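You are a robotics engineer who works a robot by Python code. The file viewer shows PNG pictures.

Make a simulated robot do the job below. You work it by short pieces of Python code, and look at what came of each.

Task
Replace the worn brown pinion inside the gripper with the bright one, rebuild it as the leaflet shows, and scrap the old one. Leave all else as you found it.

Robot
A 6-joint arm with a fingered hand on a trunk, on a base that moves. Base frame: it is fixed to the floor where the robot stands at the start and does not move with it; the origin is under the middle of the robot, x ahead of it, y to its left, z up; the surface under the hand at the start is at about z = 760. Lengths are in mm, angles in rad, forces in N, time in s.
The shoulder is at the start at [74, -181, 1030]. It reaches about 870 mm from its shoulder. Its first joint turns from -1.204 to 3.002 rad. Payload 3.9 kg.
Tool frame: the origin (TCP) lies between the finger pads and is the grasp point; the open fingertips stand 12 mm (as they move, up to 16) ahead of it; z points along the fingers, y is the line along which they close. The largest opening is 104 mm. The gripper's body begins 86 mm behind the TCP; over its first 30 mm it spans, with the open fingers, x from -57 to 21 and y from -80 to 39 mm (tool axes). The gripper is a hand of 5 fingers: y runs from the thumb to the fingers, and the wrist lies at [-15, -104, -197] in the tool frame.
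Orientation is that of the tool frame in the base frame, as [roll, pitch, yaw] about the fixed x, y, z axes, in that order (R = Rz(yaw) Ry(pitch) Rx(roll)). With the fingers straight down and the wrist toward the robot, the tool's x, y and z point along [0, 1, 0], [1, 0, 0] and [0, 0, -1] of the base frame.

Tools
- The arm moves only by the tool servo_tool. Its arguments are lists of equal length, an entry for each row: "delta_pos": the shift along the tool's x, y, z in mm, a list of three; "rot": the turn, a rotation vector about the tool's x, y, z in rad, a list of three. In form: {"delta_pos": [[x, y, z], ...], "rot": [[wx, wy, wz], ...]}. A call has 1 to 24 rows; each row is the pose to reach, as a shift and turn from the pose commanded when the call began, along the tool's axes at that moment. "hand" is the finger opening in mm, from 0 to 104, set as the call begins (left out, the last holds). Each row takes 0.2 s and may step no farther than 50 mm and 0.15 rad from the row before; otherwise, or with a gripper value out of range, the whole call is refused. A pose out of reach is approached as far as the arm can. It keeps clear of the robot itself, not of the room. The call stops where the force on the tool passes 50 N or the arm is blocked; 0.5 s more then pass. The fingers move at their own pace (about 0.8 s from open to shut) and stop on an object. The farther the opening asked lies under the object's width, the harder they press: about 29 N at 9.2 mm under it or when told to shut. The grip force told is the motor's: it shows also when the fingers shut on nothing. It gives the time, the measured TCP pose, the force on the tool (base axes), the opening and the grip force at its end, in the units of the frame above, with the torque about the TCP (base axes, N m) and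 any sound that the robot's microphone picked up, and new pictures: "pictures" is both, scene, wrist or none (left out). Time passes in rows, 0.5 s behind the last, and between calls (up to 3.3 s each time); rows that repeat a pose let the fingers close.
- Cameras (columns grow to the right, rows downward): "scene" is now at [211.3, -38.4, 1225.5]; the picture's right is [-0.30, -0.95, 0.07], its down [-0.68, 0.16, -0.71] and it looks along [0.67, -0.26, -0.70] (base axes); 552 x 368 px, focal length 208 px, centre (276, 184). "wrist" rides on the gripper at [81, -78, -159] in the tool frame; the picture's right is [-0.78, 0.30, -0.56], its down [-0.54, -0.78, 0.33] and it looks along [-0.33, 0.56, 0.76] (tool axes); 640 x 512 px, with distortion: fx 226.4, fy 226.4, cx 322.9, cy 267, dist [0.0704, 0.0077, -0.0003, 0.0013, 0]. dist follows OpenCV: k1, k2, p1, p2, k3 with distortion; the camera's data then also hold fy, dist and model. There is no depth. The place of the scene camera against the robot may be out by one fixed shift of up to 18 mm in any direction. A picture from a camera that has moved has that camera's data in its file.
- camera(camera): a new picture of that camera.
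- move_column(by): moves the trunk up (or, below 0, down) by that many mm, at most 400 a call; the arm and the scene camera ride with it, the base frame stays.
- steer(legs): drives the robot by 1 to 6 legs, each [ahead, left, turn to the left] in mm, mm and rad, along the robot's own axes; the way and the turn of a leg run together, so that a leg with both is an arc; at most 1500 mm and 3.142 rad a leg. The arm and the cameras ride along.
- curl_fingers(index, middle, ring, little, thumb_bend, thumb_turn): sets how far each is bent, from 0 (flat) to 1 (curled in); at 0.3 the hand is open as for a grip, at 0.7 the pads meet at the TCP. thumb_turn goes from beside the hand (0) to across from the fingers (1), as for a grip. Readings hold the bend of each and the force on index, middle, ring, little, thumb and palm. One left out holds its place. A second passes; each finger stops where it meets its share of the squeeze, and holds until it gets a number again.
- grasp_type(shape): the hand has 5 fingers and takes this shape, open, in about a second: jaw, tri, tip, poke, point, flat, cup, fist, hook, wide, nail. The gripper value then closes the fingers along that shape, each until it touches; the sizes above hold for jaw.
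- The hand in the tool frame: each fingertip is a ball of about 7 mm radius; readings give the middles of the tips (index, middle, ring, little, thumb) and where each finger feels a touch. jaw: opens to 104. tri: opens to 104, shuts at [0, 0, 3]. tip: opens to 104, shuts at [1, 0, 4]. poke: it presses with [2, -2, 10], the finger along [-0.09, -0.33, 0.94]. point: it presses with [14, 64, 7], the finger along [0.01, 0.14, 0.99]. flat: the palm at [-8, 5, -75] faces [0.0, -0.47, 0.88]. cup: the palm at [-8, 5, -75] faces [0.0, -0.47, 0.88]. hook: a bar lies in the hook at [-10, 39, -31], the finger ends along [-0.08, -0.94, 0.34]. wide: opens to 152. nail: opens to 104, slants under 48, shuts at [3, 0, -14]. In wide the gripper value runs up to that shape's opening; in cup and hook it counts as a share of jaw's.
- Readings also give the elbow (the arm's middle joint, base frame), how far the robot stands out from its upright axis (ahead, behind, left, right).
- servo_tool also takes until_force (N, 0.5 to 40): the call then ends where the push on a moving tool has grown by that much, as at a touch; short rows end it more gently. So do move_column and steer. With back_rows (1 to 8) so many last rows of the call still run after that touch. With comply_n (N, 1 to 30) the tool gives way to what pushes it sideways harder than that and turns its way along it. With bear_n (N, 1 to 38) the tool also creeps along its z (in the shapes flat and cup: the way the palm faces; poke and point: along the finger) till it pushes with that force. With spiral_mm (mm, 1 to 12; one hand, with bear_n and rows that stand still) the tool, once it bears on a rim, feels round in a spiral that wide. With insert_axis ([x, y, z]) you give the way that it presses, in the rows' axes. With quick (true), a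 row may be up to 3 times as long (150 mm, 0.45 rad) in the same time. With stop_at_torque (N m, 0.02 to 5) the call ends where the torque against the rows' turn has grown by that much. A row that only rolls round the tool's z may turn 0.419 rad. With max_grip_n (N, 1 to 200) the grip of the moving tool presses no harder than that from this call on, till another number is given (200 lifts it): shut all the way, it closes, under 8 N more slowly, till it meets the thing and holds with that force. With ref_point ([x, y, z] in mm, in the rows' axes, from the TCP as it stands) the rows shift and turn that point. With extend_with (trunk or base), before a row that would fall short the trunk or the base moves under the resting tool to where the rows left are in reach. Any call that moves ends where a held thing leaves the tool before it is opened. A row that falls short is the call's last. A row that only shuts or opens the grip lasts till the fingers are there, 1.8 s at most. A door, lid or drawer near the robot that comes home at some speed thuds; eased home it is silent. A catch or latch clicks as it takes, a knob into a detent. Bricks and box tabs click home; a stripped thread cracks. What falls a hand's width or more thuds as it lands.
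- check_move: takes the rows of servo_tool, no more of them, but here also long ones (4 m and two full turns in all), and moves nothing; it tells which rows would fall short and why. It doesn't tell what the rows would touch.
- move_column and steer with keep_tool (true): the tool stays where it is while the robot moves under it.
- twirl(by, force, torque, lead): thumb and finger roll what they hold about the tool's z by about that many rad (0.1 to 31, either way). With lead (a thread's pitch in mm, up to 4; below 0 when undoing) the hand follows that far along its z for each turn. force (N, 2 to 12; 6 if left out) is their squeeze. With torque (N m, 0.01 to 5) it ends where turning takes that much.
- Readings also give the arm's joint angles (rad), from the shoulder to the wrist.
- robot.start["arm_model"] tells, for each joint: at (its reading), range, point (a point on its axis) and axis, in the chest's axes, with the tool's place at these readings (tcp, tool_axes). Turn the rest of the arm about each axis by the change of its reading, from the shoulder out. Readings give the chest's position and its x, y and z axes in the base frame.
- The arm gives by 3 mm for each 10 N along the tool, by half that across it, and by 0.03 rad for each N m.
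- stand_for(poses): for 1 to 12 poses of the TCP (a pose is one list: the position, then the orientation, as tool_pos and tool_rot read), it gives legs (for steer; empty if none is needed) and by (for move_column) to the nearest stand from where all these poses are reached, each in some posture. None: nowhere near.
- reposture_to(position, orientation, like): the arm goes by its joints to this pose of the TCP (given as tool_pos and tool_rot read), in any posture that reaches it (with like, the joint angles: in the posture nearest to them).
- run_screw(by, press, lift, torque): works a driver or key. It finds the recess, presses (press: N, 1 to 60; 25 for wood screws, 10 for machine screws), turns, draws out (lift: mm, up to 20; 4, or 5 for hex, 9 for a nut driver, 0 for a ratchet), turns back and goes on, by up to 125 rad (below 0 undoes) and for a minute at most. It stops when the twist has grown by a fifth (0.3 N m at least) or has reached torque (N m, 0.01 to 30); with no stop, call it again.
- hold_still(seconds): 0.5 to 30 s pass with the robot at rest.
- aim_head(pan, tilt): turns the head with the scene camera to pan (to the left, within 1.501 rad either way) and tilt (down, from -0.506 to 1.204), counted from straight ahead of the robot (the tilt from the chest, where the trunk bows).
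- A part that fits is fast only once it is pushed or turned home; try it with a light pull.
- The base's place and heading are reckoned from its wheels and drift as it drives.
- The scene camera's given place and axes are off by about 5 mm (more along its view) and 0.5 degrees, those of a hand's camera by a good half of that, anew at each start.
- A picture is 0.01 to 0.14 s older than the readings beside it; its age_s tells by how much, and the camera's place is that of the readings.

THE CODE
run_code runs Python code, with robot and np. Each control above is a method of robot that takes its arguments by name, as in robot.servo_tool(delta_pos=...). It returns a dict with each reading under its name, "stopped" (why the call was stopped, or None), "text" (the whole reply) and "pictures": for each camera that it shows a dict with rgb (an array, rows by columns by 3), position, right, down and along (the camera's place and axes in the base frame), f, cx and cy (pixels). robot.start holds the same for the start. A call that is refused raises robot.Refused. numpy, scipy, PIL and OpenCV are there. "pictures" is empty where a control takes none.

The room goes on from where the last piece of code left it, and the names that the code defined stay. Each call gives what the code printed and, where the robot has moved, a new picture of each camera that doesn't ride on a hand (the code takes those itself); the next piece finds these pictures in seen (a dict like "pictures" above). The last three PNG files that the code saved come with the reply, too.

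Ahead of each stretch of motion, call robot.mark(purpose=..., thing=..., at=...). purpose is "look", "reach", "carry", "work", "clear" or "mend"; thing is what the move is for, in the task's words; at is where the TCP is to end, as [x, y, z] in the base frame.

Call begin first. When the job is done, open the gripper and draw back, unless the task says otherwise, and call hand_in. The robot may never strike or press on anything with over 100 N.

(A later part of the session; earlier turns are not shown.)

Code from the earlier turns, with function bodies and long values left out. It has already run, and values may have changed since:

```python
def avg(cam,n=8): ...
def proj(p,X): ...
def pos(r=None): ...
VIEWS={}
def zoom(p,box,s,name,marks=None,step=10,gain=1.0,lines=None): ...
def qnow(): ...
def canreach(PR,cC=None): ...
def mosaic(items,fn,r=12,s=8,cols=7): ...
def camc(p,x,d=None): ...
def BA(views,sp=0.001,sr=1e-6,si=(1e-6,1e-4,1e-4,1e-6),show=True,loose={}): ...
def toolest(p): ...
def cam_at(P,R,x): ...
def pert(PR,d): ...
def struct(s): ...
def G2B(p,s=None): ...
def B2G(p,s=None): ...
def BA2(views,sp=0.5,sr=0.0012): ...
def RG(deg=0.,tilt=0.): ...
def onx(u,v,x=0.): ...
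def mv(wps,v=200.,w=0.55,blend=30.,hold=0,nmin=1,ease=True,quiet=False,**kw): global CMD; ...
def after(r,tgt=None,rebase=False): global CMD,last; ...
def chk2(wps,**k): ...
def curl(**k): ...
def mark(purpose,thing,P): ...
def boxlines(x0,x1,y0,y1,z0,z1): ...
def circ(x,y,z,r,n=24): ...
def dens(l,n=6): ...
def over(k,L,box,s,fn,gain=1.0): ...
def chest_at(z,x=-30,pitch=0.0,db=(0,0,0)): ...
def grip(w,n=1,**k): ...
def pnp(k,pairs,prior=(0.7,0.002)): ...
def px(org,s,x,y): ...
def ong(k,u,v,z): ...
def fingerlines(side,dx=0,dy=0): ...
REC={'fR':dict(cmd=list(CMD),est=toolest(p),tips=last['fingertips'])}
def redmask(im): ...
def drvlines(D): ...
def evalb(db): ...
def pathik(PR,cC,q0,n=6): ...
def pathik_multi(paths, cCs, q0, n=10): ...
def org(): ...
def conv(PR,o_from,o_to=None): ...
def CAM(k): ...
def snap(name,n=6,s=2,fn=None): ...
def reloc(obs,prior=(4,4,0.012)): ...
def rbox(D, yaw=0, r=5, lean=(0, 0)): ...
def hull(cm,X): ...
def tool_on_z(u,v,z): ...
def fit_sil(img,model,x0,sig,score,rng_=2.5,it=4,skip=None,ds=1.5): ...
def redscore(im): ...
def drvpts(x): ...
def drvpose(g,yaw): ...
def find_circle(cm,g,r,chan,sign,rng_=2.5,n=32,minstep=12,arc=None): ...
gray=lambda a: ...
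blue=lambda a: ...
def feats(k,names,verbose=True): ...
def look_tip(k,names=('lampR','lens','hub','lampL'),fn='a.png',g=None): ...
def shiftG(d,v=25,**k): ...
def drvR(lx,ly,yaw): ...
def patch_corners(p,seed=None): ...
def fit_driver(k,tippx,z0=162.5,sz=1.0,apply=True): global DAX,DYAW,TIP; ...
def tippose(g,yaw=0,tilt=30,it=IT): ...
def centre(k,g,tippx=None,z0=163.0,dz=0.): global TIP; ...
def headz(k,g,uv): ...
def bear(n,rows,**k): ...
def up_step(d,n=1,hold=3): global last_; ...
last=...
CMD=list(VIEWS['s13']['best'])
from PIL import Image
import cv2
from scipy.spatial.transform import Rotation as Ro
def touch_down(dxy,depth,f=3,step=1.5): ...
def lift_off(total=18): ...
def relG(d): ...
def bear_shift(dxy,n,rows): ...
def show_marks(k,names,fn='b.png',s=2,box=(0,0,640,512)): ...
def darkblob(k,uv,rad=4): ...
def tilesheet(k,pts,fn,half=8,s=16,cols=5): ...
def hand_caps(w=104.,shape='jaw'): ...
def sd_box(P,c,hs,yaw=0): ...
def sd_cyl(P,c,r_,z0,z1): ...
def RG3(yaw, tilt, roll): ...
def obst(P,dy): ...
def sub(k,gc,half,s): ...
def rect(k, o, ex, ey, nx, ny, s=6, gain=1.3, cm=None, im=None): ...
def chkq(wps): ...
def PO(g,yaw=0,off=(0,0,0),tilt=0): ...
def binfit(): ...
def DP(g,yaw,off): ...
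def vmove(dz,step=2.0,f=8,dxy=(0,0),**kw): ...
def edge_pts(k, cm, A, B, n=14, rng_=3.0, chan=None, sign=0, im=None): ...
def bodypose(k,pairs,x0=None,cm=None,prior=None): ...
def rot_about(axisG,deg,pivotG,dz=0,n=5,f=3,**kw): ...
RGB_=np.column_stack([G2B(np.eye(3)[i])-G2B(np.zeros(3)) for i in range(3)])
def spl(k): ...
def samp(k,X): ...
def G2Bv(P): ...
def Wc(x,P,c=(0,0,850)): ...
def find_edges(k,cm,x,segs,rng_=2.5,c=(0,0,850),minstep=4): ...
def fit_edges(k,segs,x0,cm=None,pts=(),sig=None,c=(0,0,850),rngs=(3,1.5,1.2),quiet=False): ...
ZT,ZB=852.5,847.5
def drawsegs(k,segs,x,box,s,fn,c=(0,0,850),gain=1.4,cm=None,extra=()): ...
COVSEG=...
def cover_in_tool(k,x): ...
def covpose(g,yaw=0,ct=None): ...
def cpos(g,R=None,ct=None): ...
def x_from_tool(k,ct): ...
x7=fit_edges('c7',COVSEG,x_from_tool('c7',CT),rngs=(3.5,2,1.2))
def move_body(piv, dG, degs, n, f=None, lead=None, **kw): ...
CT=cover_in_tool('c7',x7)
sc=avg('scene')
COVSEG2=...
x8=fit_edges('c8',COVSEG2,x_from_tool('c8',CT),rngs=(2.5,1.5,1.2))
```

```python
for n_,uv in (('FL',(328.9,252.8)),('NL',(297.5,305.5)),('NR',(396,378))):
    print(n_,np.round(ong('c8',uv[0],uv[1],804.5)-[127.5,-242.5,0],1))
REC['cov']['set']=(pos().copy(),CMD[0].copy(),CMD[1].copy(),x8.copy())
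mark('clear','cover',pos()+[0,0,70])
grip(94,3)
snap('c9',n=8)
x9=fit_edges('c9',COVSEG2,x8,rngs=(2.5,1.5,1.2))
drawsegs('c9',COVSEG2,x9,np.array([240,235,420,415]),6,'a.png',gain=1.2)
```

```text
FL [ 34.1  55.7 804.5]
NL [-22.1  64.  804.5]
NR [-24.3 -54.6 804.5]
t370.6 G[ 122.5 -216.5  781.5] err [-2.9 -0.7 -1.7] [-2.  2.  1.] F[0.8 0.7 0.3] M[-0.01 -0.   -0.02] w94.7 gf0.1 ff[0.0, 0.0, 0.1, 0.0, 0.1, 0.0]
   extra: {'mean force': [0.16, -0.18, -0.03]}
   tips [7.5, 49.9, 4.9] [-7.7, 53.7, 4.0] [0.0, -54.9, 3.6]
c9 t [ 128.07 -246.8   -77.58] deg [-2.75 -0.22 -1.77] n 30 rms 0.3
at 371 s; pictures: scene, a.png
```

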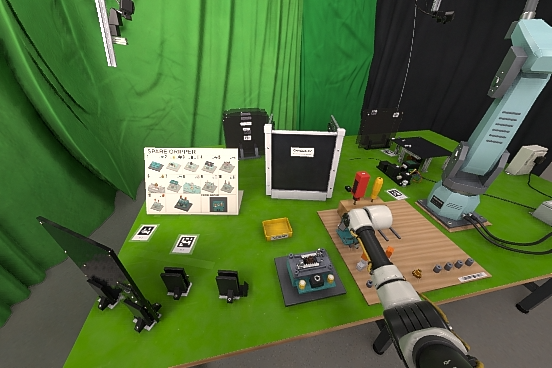

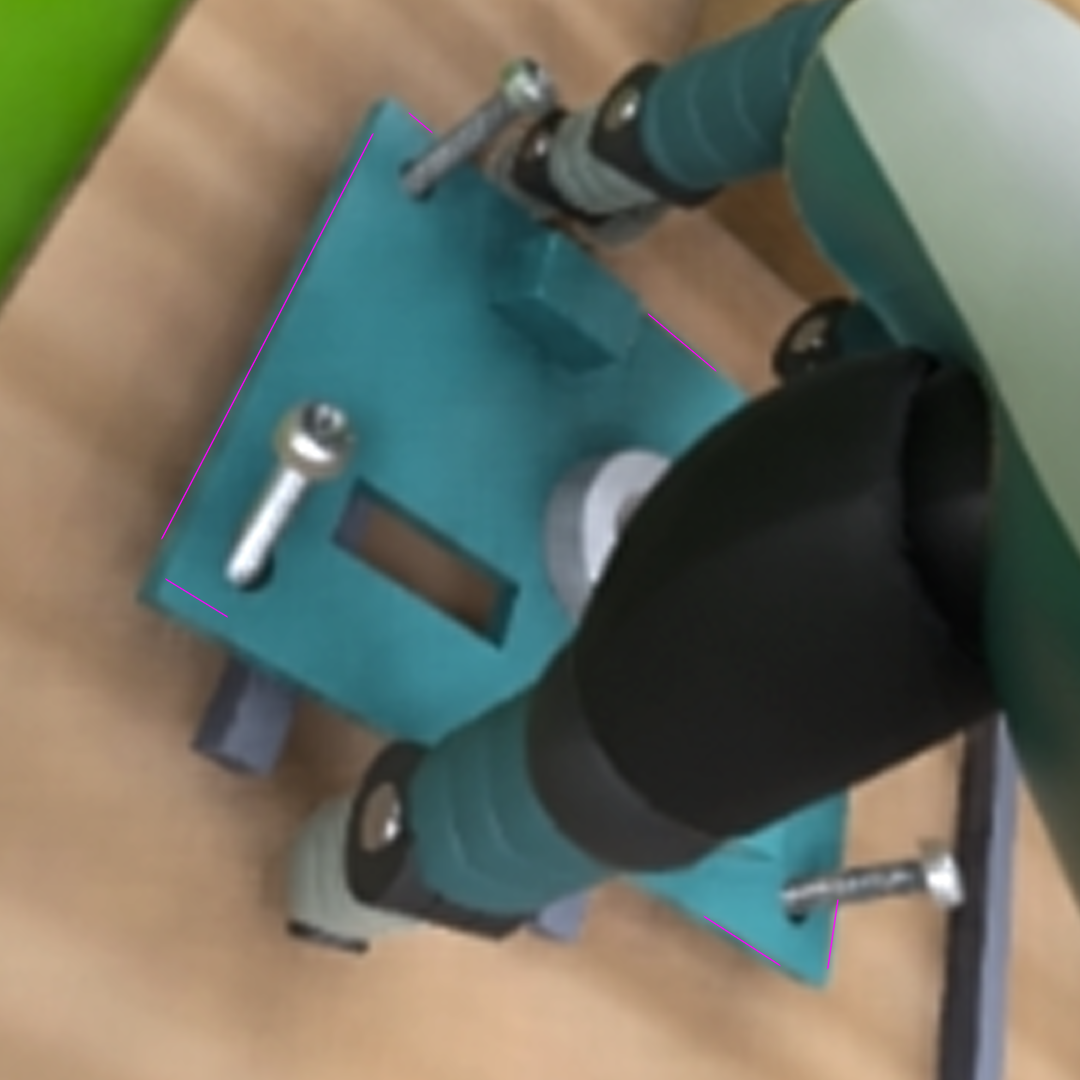

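```python
Rt=CMD[1].copy()
wp1=[(relG([0,0,50]),Rt)]
mv(wp1,v=130)
snap('c10',n=6)
mark('reach','worn brown pinion',G2B(np.array([0,0,857.])))
wp=[(G2B(np.array([100,-170,895.])),RG(5)),(G2B(np.array([20,-30,905.])),RG(15)),(G2B(np.array([0,0,893.])),RG(15))]
ok,t=chkq(wp); print(ok,t)
if ok: mv(wp,v=220,blend=30,hand=44)
snap('p1',n=10)
zoom(VIEWS['c10'],(220,230,400,410),5,'a.png',gain=1.3)
zoom(VIEWS['p1'],(200,240,380,440),6,'b.png',gain=1.6)
```

```text
t371.6 G[ 123.5 -216.5  832.7] err [-1.9 -0.7 -0.5] [-2.  2.  1.] F[ 0.4 -0.6  0.3] M[-0.03 -0.02  0.  ] w94.6 gf0.0 ff[0.1, 0.0, 0.0, 0.1, 0.1, 0.0]
True 
t373.6 G[-2.700e+00 -6.000e-01  8.925e+02] err [-2.7 -0.6 -0.5] [-6.  5. -3.] F[ 0.3 -0.4 -0.3] M[ 0.   -0.01  0.  ] w43.8 gf0.0 ff[0.0, 0.1, 0.1, 0.0, 0.0, 0.0]
at 374 s; pictures: scene, a.png, b.png
```

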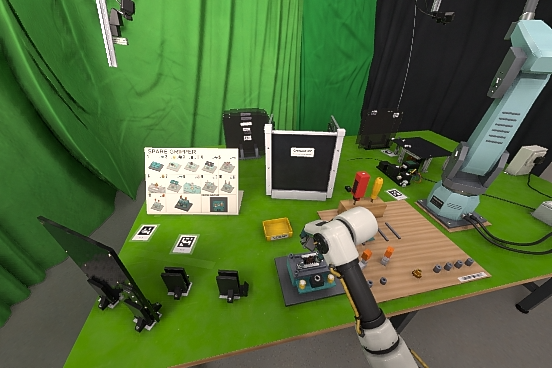

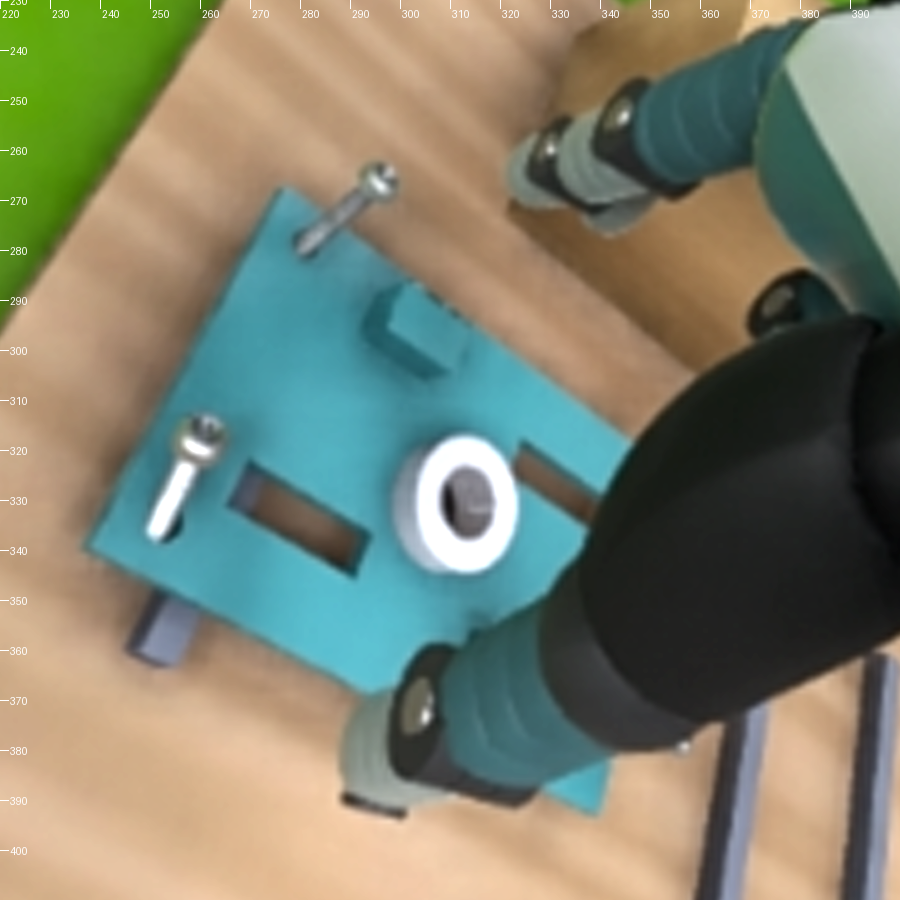

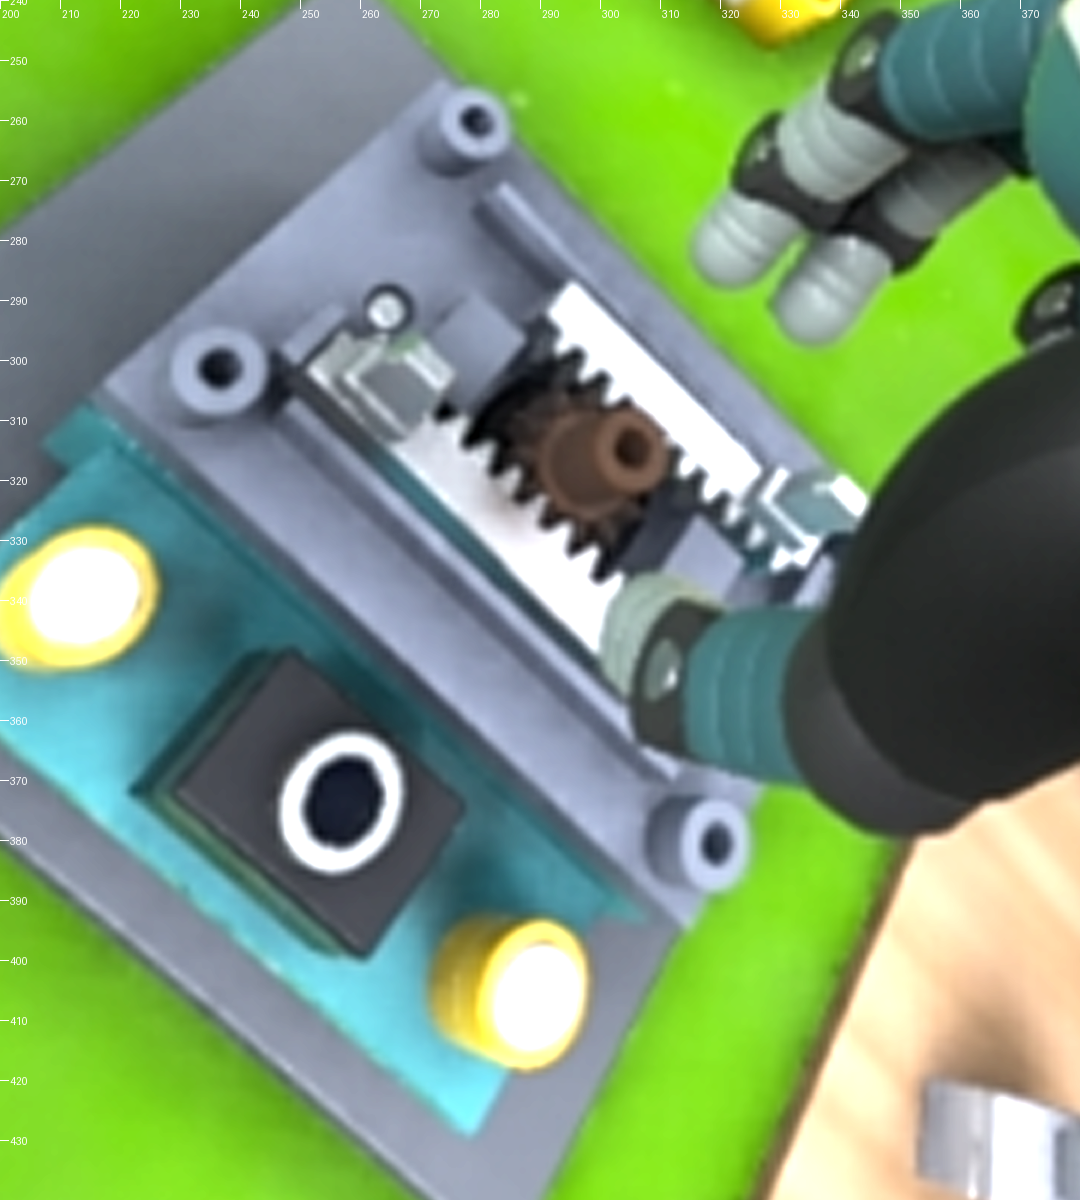

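```python
ob=feats('p1',('lampL','lampR','lens'))
def pillar_obs(k,which=((-31,55),(31,55),(-31,-55),(31,-55)),z=847.5):
    o=[]
    for p in which:
        g=np.array([p[0],p[1],z]); uv=np.ravel(proj(CAM(k),G2B(g)))
        try:
            h=darkblob(k,uv,5); h=darkblob(k,h,5)
        except Exception as e: continue
        print('   pillar',p,np.round(h-uv,2)); o.append((g,h))
    return o
po=pillar_obs('p1',((-31,55),(31,55),(-31,-55)))
pnp('p1',ob+po,prior=(2,0.004))
def topview(k,z,box=(-45,45,-70,70),s=10,gain=1.2,gamma=1.0):
    c=rect(k,(0,0,z),(0,-1,0),(1,0,0),(-box[3],-box[2]),(box[0],box[1]),s=s,gain=gain)
    if gamma!=1: c=(255*(c/255.)**gamma).astype(np.uint8)
    return c
Image.fromarray(topview('p1',845,gain=1.0,gamma=0.7)).save('a.png')
zoom(VIEWS['p1'],(260,280,340,350),14,'b.png',gain=1.0,step=5)
zoom(VIEWS['p1'],(260,280,340,350),14,'c.png',gain=3.0,step=5)
```

```text
p1 lampL (array([-1.61, -1.02]), np.float64(6.47), 0.19, 32)
   p1 lampR (array([-0.36, -0.72]), np.float64(6.08), 0.13, 32)
   p1 lens (array([-0.36, -1.23]), np.float64(5.78), 0.06, 32)
   pillar (-31, 55) [-0.66 -1.15]
   pillar (31, 55) [-1.02 -0.07]
   pillar (-31, -55) [-0.6  -0.51]
p1 d [-0.5  -1.13  0.04] [ 2.1 -4.9  0.5] res 0.69 G [ -3.07  -1.1  893.34]
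at 374 s; pictures: a.png, b.png, c.png
```

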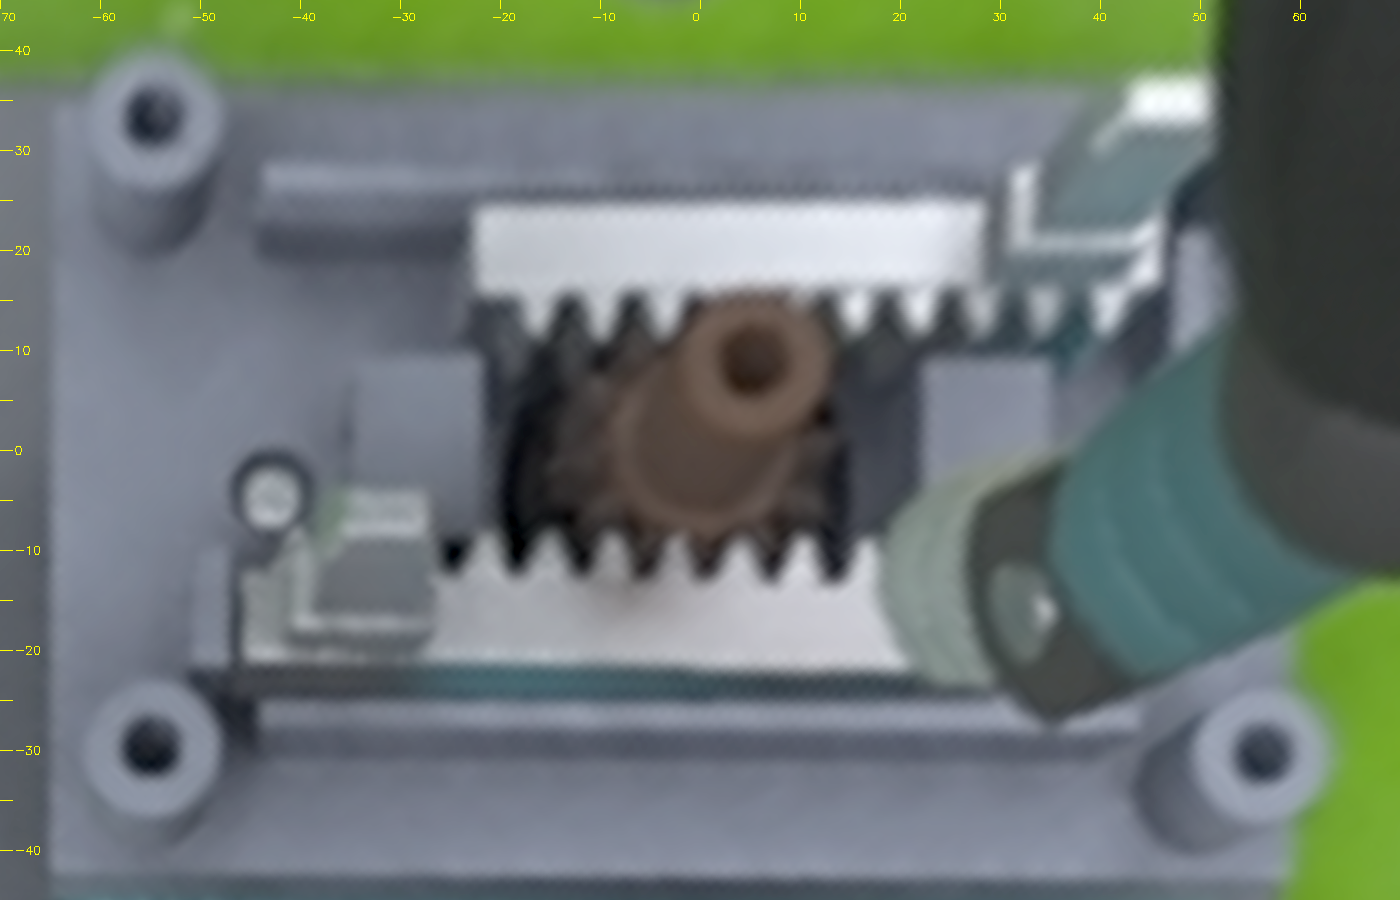

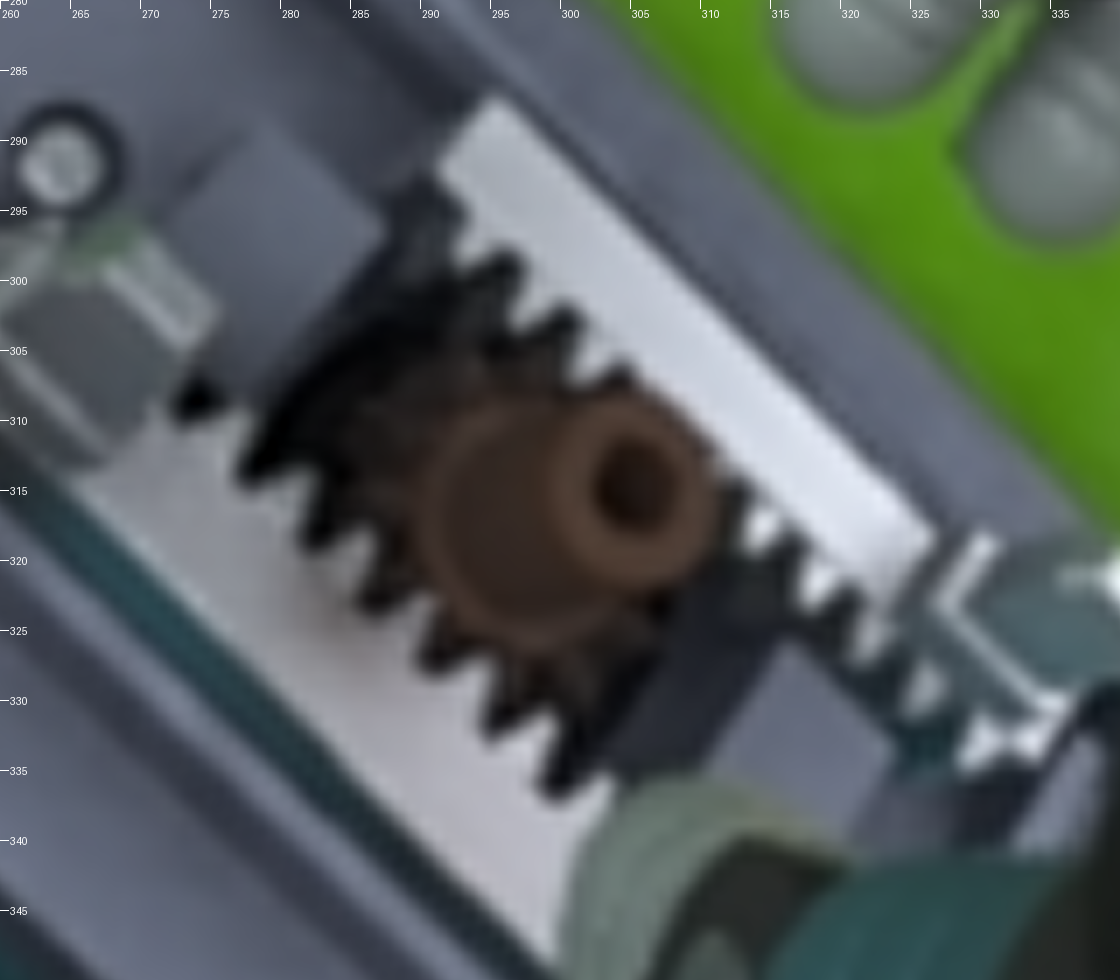

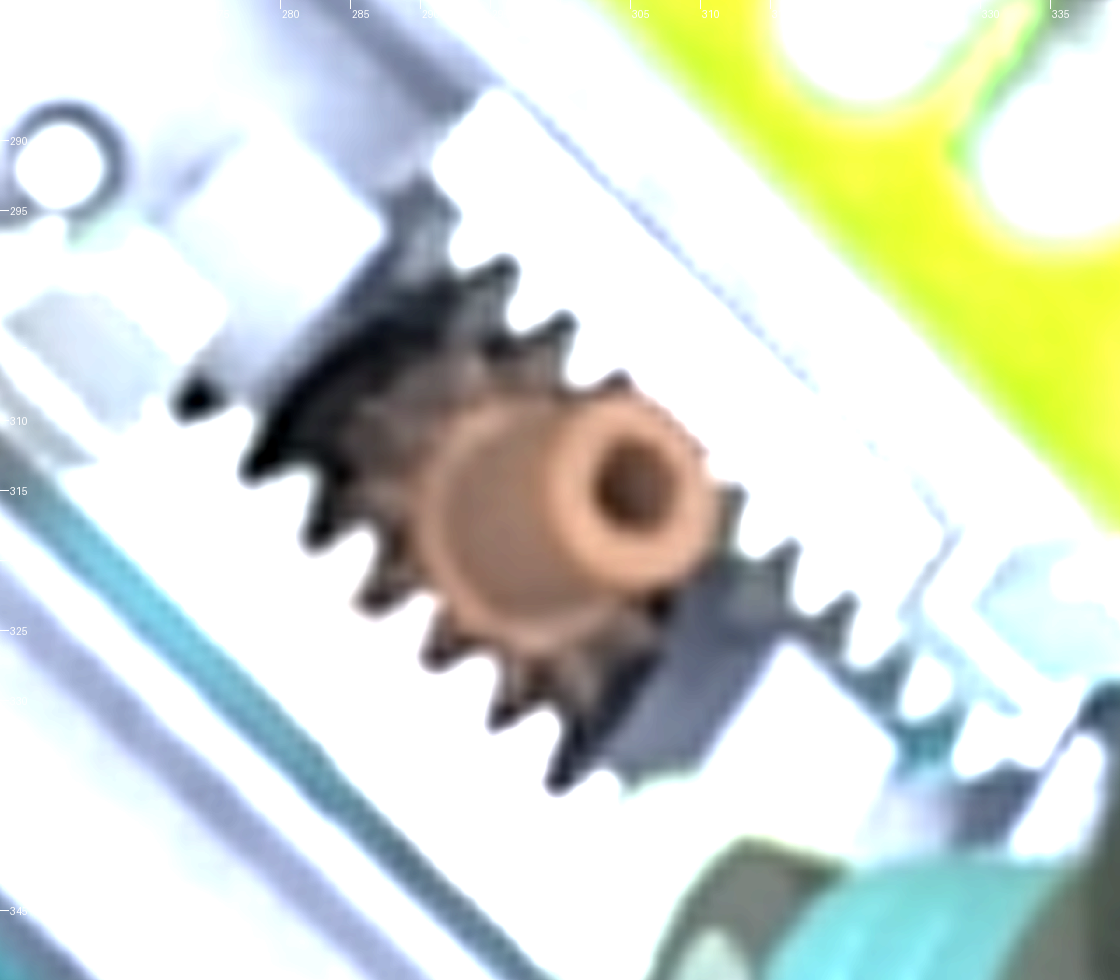

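```python
mark('reach','worn brown pinion',G2B(np.array([-1.2,-0.3,860.6])))
Rt=Ro.from_rotvec(-np.array([-6,5,-3])*0.0).as_matrix()@CMD[1]
mv([(relG([1.8,0.8,-20]),Rt),(relG([1.8,0.8,-32.7]),Rt)],v=80,blend=4,hand=32)
snap('p2',n=10)
ob=feats('p2',('lampR','lens')); po=pillar_obs('p2',((-31,55),(31,55),(-31,-55)))
pnp('p2',ob+po,prior=(2,0.004))
print(last['fingertips'])
zoom(VIEWS['p2'],(270,260,380,370),9,'b.png',gain=1.6,step=10)
```

```text
t375.0 G[ 1.100e+00 -3.000e-01  8.591e+02] err [-0.7 -1.1 -1.2] [-4.  6. -3.] F[-0.6  0.3  0.1] M[ 0.03  0.01 -0.03] w31.6 gf0.1 ff[0.5, 0.0, 0.1, 0.1, 0.0, 0.0]
   extra: {'touch': [[12.0, 23.0, 12.9], None, None, None, None]}
   p2 lampR (array([ 0.92, -1.39]), np.float64(6.04), 0.17, 27)
   p2 lens (array([ 0.89, -1.8 ]), np.float64(5.75), 0.12, 32)
   pillar (-31, 55) [ 0.37 -1.38]
   pillar (31, 55) [-0.11 -0.22]
   pillar (-31, -55) [-0.17 -1.09]
p2 d [-1.11 -0.04  0.41] [ 1.4 -5.1  0.1] res 0.44 G [-2.7000e-01 -3.5000e-01  8.6069e+02]
[[7.7, 22.1, 4.3], [-9.0, 23.4, 3.3], [-25.8, -7.3, -55.8], [-36.7, -8.9, -61.7], [-0.1, -24.4, 2.3]]
at 375 s; pictures: scene, b.png
```

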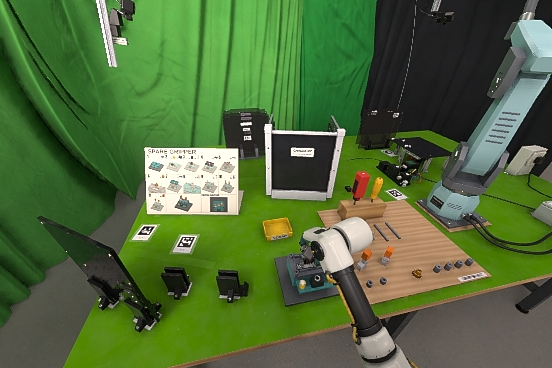

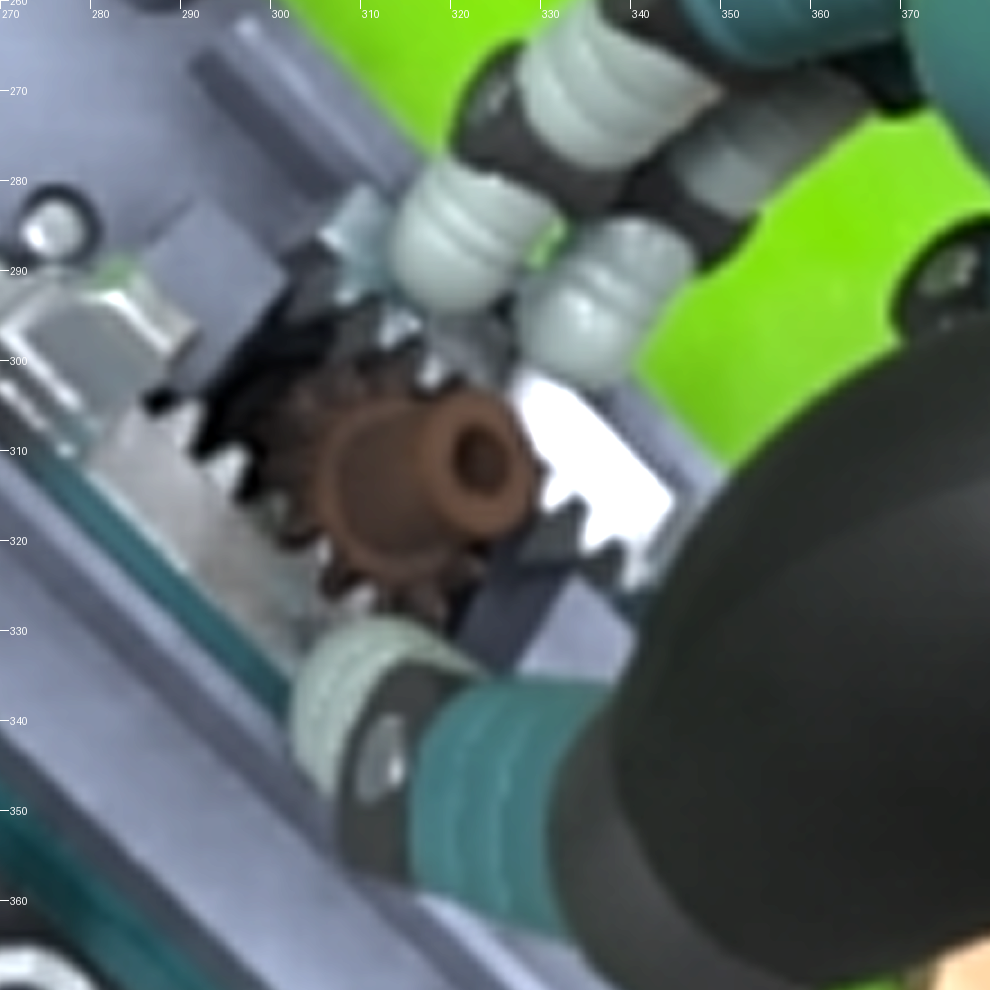

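```python
d=list(CMD[1].T@(RGB_@np.array([-0.6,0,1.2])))
r=robot.servo_tool(delta_pos=[d]*4,rot=[[0,0,0]]*4,hand=0,max_grip_n=12)
tgt=(CMD[0]+CMD[1]@np.array(d),CMD[1].copy()); after(r,tgt); CMD[0]=tgt[0]
print(r['fingertips'])
snap('p3',n=10)
ob=feats('p3',('lampR','lens')); po=pillar_obs('p3',((-31,55),(31,55),(-31,-55)))
pnp('p3',ob+po,prior=(2,0.004))
zoom(VIEWS['p3'],(270,260,380,370),9,'b.png',gain=1.6,step=10)
```

```text
t376.3 G[-3.000e-01  7.000e-01  8.615e+02] err [-1.5 -0.1  0. ] [-4.  4. -3.] F[ 0.7 -0.2  0. ] M[0.03 0.02 0.01] w5.0 gf8.5 ff[1.3, 1.9, 0.0, 0.1, 1.8, 0.1]
   extra: {'mean force': [0.06, 0.26, 0.33], 'touch': [[4.5, 2.7, 4.1], [-4.6, 3.2, 4.0], None, None, [0.8, -8.4, 2.8]]}
[[9.4, 6.5, 3.9], [-8.8, 7.0, 4.1], [-25.8, -7.3, -55.8], [-36.7, -8.9, -61.7], [0.2, -14.8, 2.5]]
   p3 lampR (array([-0.34, -0.06]), np.float64(5.99), 0.13, 27)
   p3 lens (array([-0.74, -0.45]), np.float64(5.82), 0.12, 32)
   pillar (-31, 55) [-1.27 -0.84]
   pillar (31, 55) [-1.09  0.2 ]
   pillar (-31, -55) [-1.07  0.2 ]
p3 d [ 0.08 -0.78  0.23] [ 1.7 -5.   0.9] res 0.48 G [-2.4000e-01  3.1000e-01  8.6179e+02]
at 376 s; pictures: scene, b.png
```

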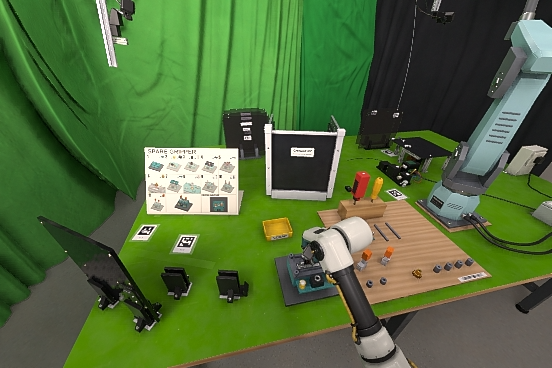

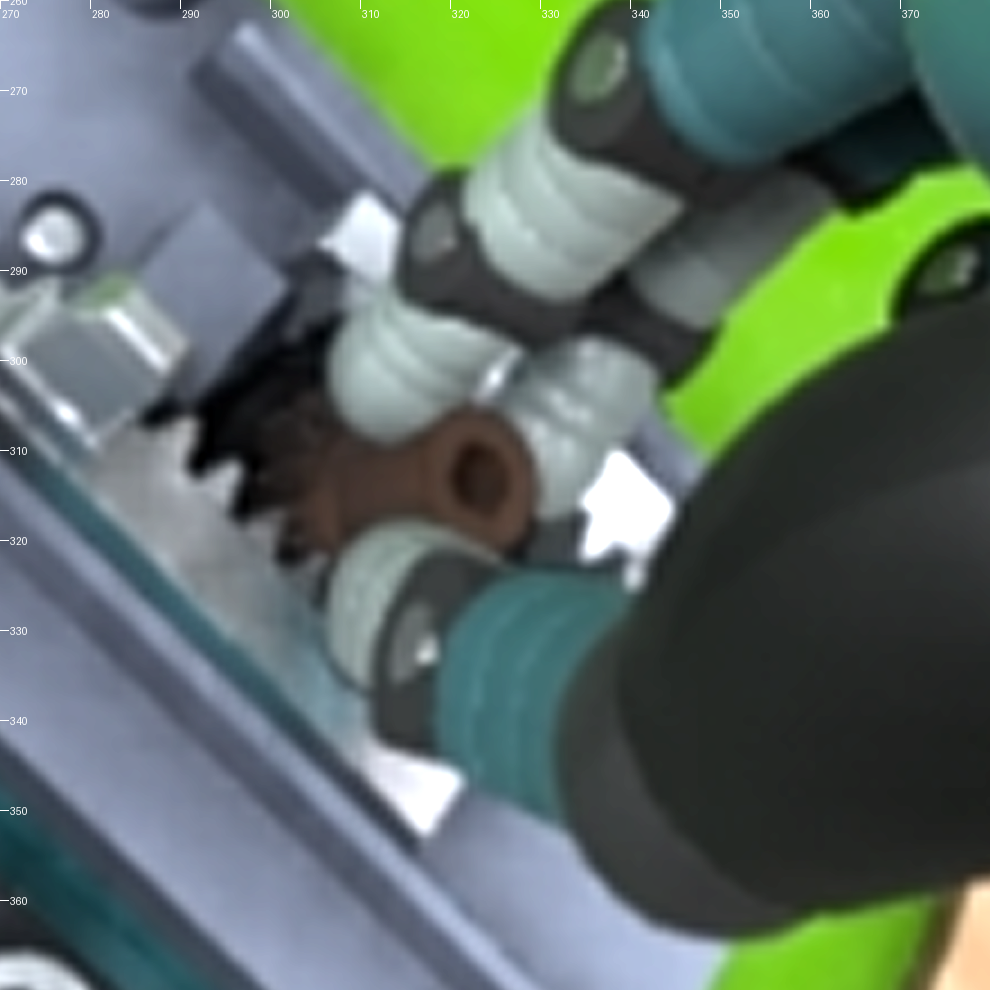

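```python
mark('work','worn brown pinion',G2B(np.array([0,0,892.])))
r=vmove(6,1.5,9,max_grip_n=20)
print(r['fingertips'],r['bend'])
snap('p4',n=8)
zoom(VIEWS['p4'],(270,260,380,370),9,'b.png',gain=1.6,step=10)
```

```text
t377.5 G[2.000e-01 1.000e-01 8.674e+02] err [-1.  -0.7 -0.1] [-2.  4. -1.] F[ 0.5 -0.3 -0.5] M[ 0.02 -0.06  0.04] w3.0 gf14.2 ff[8.5, 8.0, 0.0, 0.0, 13.0, 0.0]
   extra: {'touch': [[6.5, 3.0, 4.0], [-5.3, 4.6, 3.5], None, None, [0.2, -7.4, 3.3]]}
[[9.2, 5.6, 3.9], [-7.5, 8.0, 3.8], [-24.5, -6.0, -64.3], [-36.1, -7.1, -68.9], [0.1, -12.5, 2.6]] [0.7, 0.7, 1.0, 1.0, 0.66, 1.0]
at 378 s; pictures: scene, b.png
```

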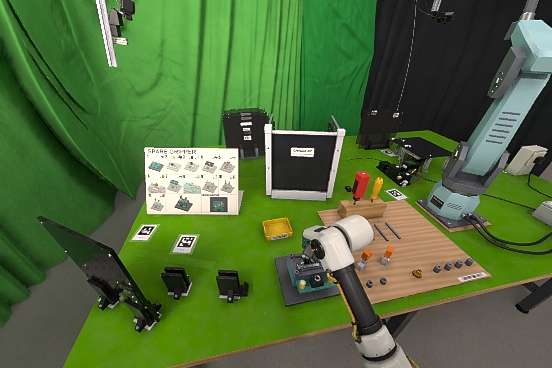

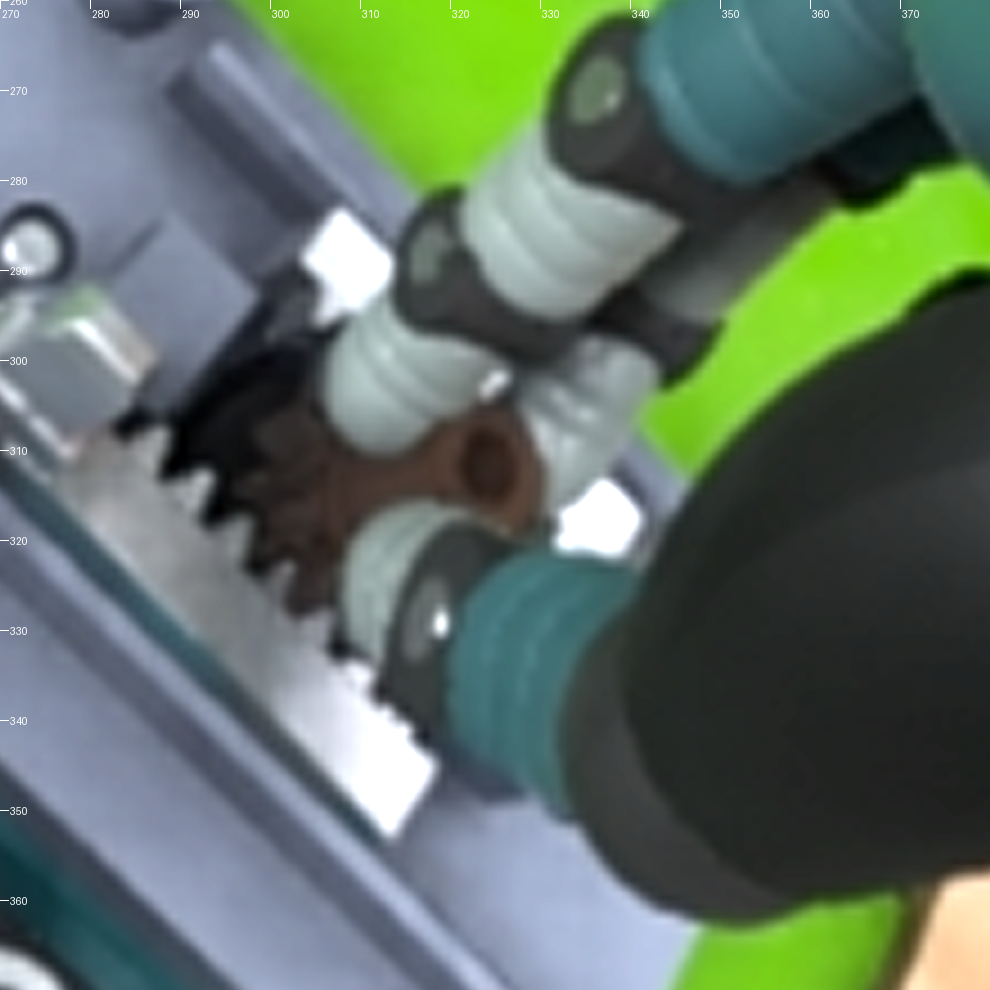

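```python
mark('carry','worn brown pinion',G2B(np.array([-20,-385,793.])))
r=vmove(30,4,6)
snap('p5',n=10)
ob=feats('p5',('lampR','lens')); po=pillar_obs('p5',((-31,55),(31,55),(-31,-55)))
pnp('p5',ob+po,prior=(2,0.004))
zoom(VIEWS['p5'],(255,270,355,360),10,'b.png',gain=2.0,step=10)
Image.fromarray(topview('p5',847.5,gain=1.1,gamma=0.7)).save('a.png')
```

```text
t379.6 G[-1.00e-01  1.20e+00  8.97e+02] err [-1.3  0.4 -0.5] [-4.  7. -3.] F[-0.5  0.7 -0.1] M[0.   0.04 0.  ] w2.5 gf14.0 ff[8.6, 9.6, 0.1, 0.0, 13.9, 0.1]
   extra: {'touch': [[7.1, 3.4, 4.4], [-3.3, 3.8, 4.8], None, None, [1.0, -6.7, 2.3]]}
   p5 lampR (array([ 0.06, -0.1 ]), np.float64(6.2), 0.24, 32)
   p5 lens (array([ 0.22, -0.61]), np.float64(5.75), 0.11, 32)
   pillar (-31, 55) [-0.16 -0.46]
   pillar (31, 55) [-0.28  0.12]
   pillar (-31, -55) [-0.51 -0.17]
p5 d [-0.37 -0.1   0.42] [ 0.2 -2.7  0.8] res 0.32 G [-5.9000e-01  5.5000e-01  8.9746e+02]
at 380 s; pictures: scene, b.png, a.png
```

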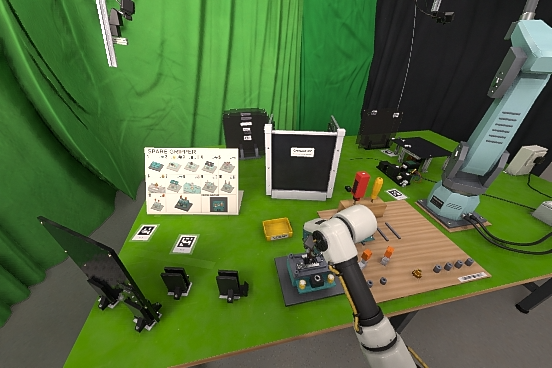

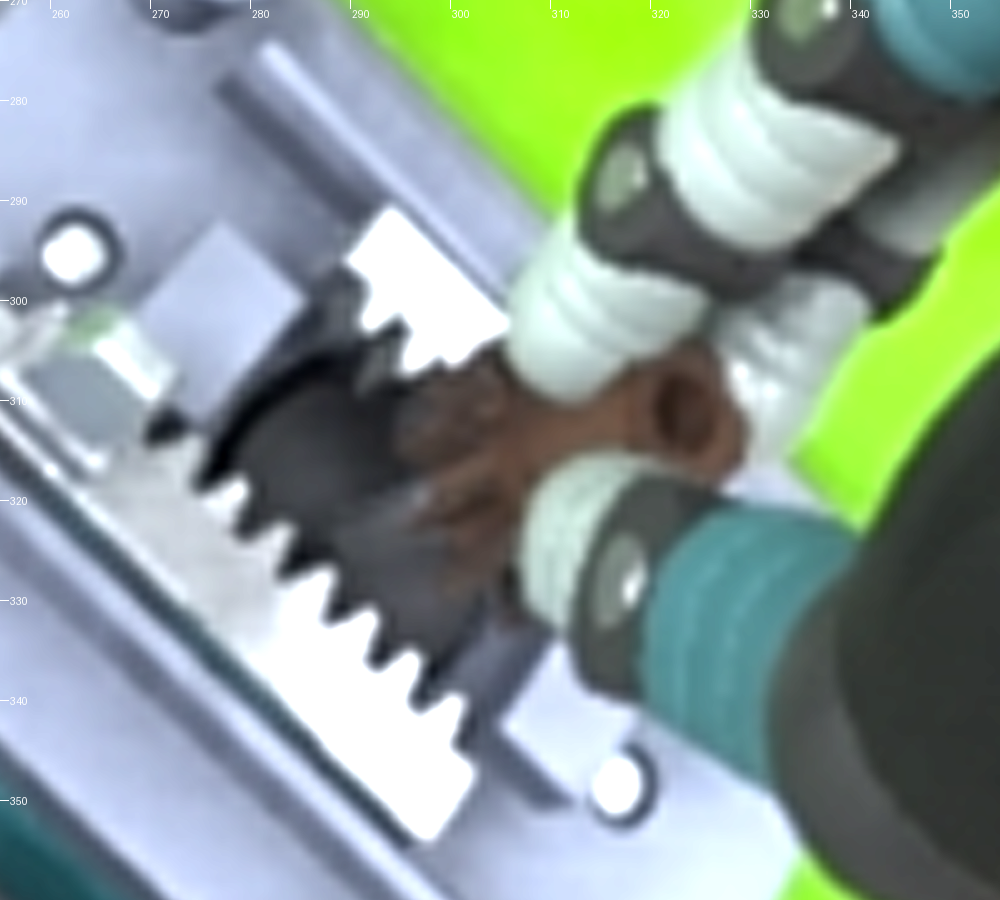

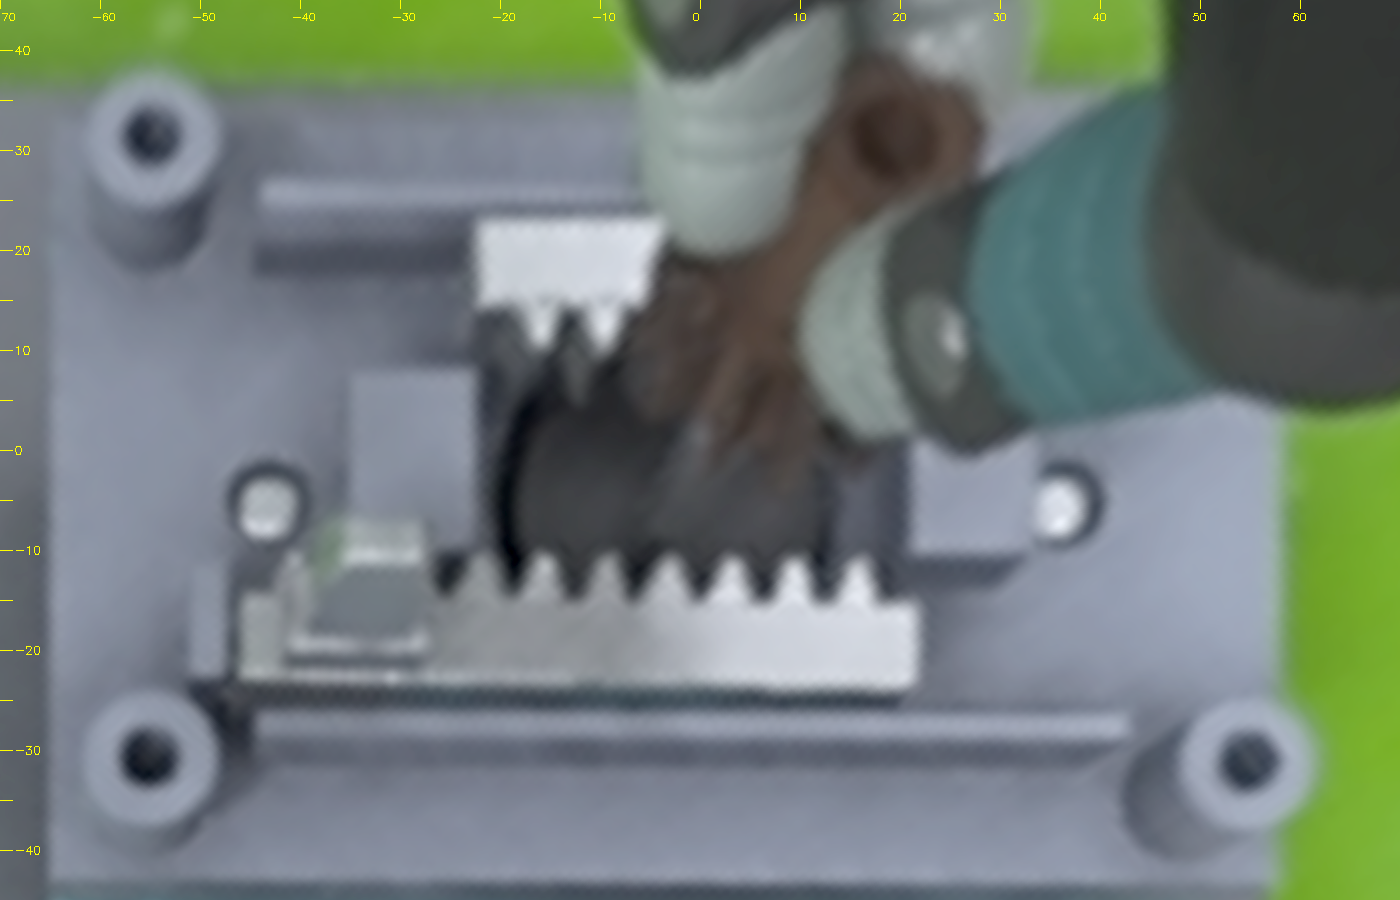

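```python
mv([(G2B(np.array([12,-38,898.])),RG(13))],v=140)
snap('p6',n=10)
ob=feats('p6',('lampR','lens')); po=pillar_obs('p6',((-31,55),(31,55),(-31,-55)))
pnp('p6',ob+po,prior=(2,0.004))
uv=np.ravel(proj(CAM('p6'),G2B(np.array([0,0,845.]))))
zoom(VIEWS['p6'],(int(uv[0])-35,int(uv[1])-35,int(uv[0])+35,int(uv[1])+35),14,'b.png',gain=2.0,step=5)
Image.fromarray(topview('p6',847.5,gain=1.1,gamma=0.7)).save('a.png')
```

```text
t380.6 G[  9.9 -38.7 897.6] err [-2.1 -0.7 -0.4] [ 2.  1. -6.] F[-0.3  0.6 -2.1] M[0.02 0.   0.  ] w2.9 gf14.1 ff[8.1, 8.7, 0.0, 0.0, 12.8, 0.0]
   extra: {'touch': [[5.5, 3.1, 3.3], [-4.5, 3.4, 4.9], None, None, [0.9, -5.9, 2.9]]}
   p6 lampR (array([-0.72,  0.24]), np.float64(6.1), 0.07, 32)
   p6 lens (array([-0.98, -0.22]), np.float64(5.83), 0.09, 32)
   pillar (-31, 55) [-1.21 -0.53]
   pillar (31, 55) [-0.62 -0.22]
   pillar (-31, -55) [-1.46  0.21]
p6 d [ 0.31 -0.65  0.08] [-1.4 -0.8  1.9] res 0.56 G [ 10.51 -39.13 897.95]
at 381 s; pictures: scene, b.png, a.png
```

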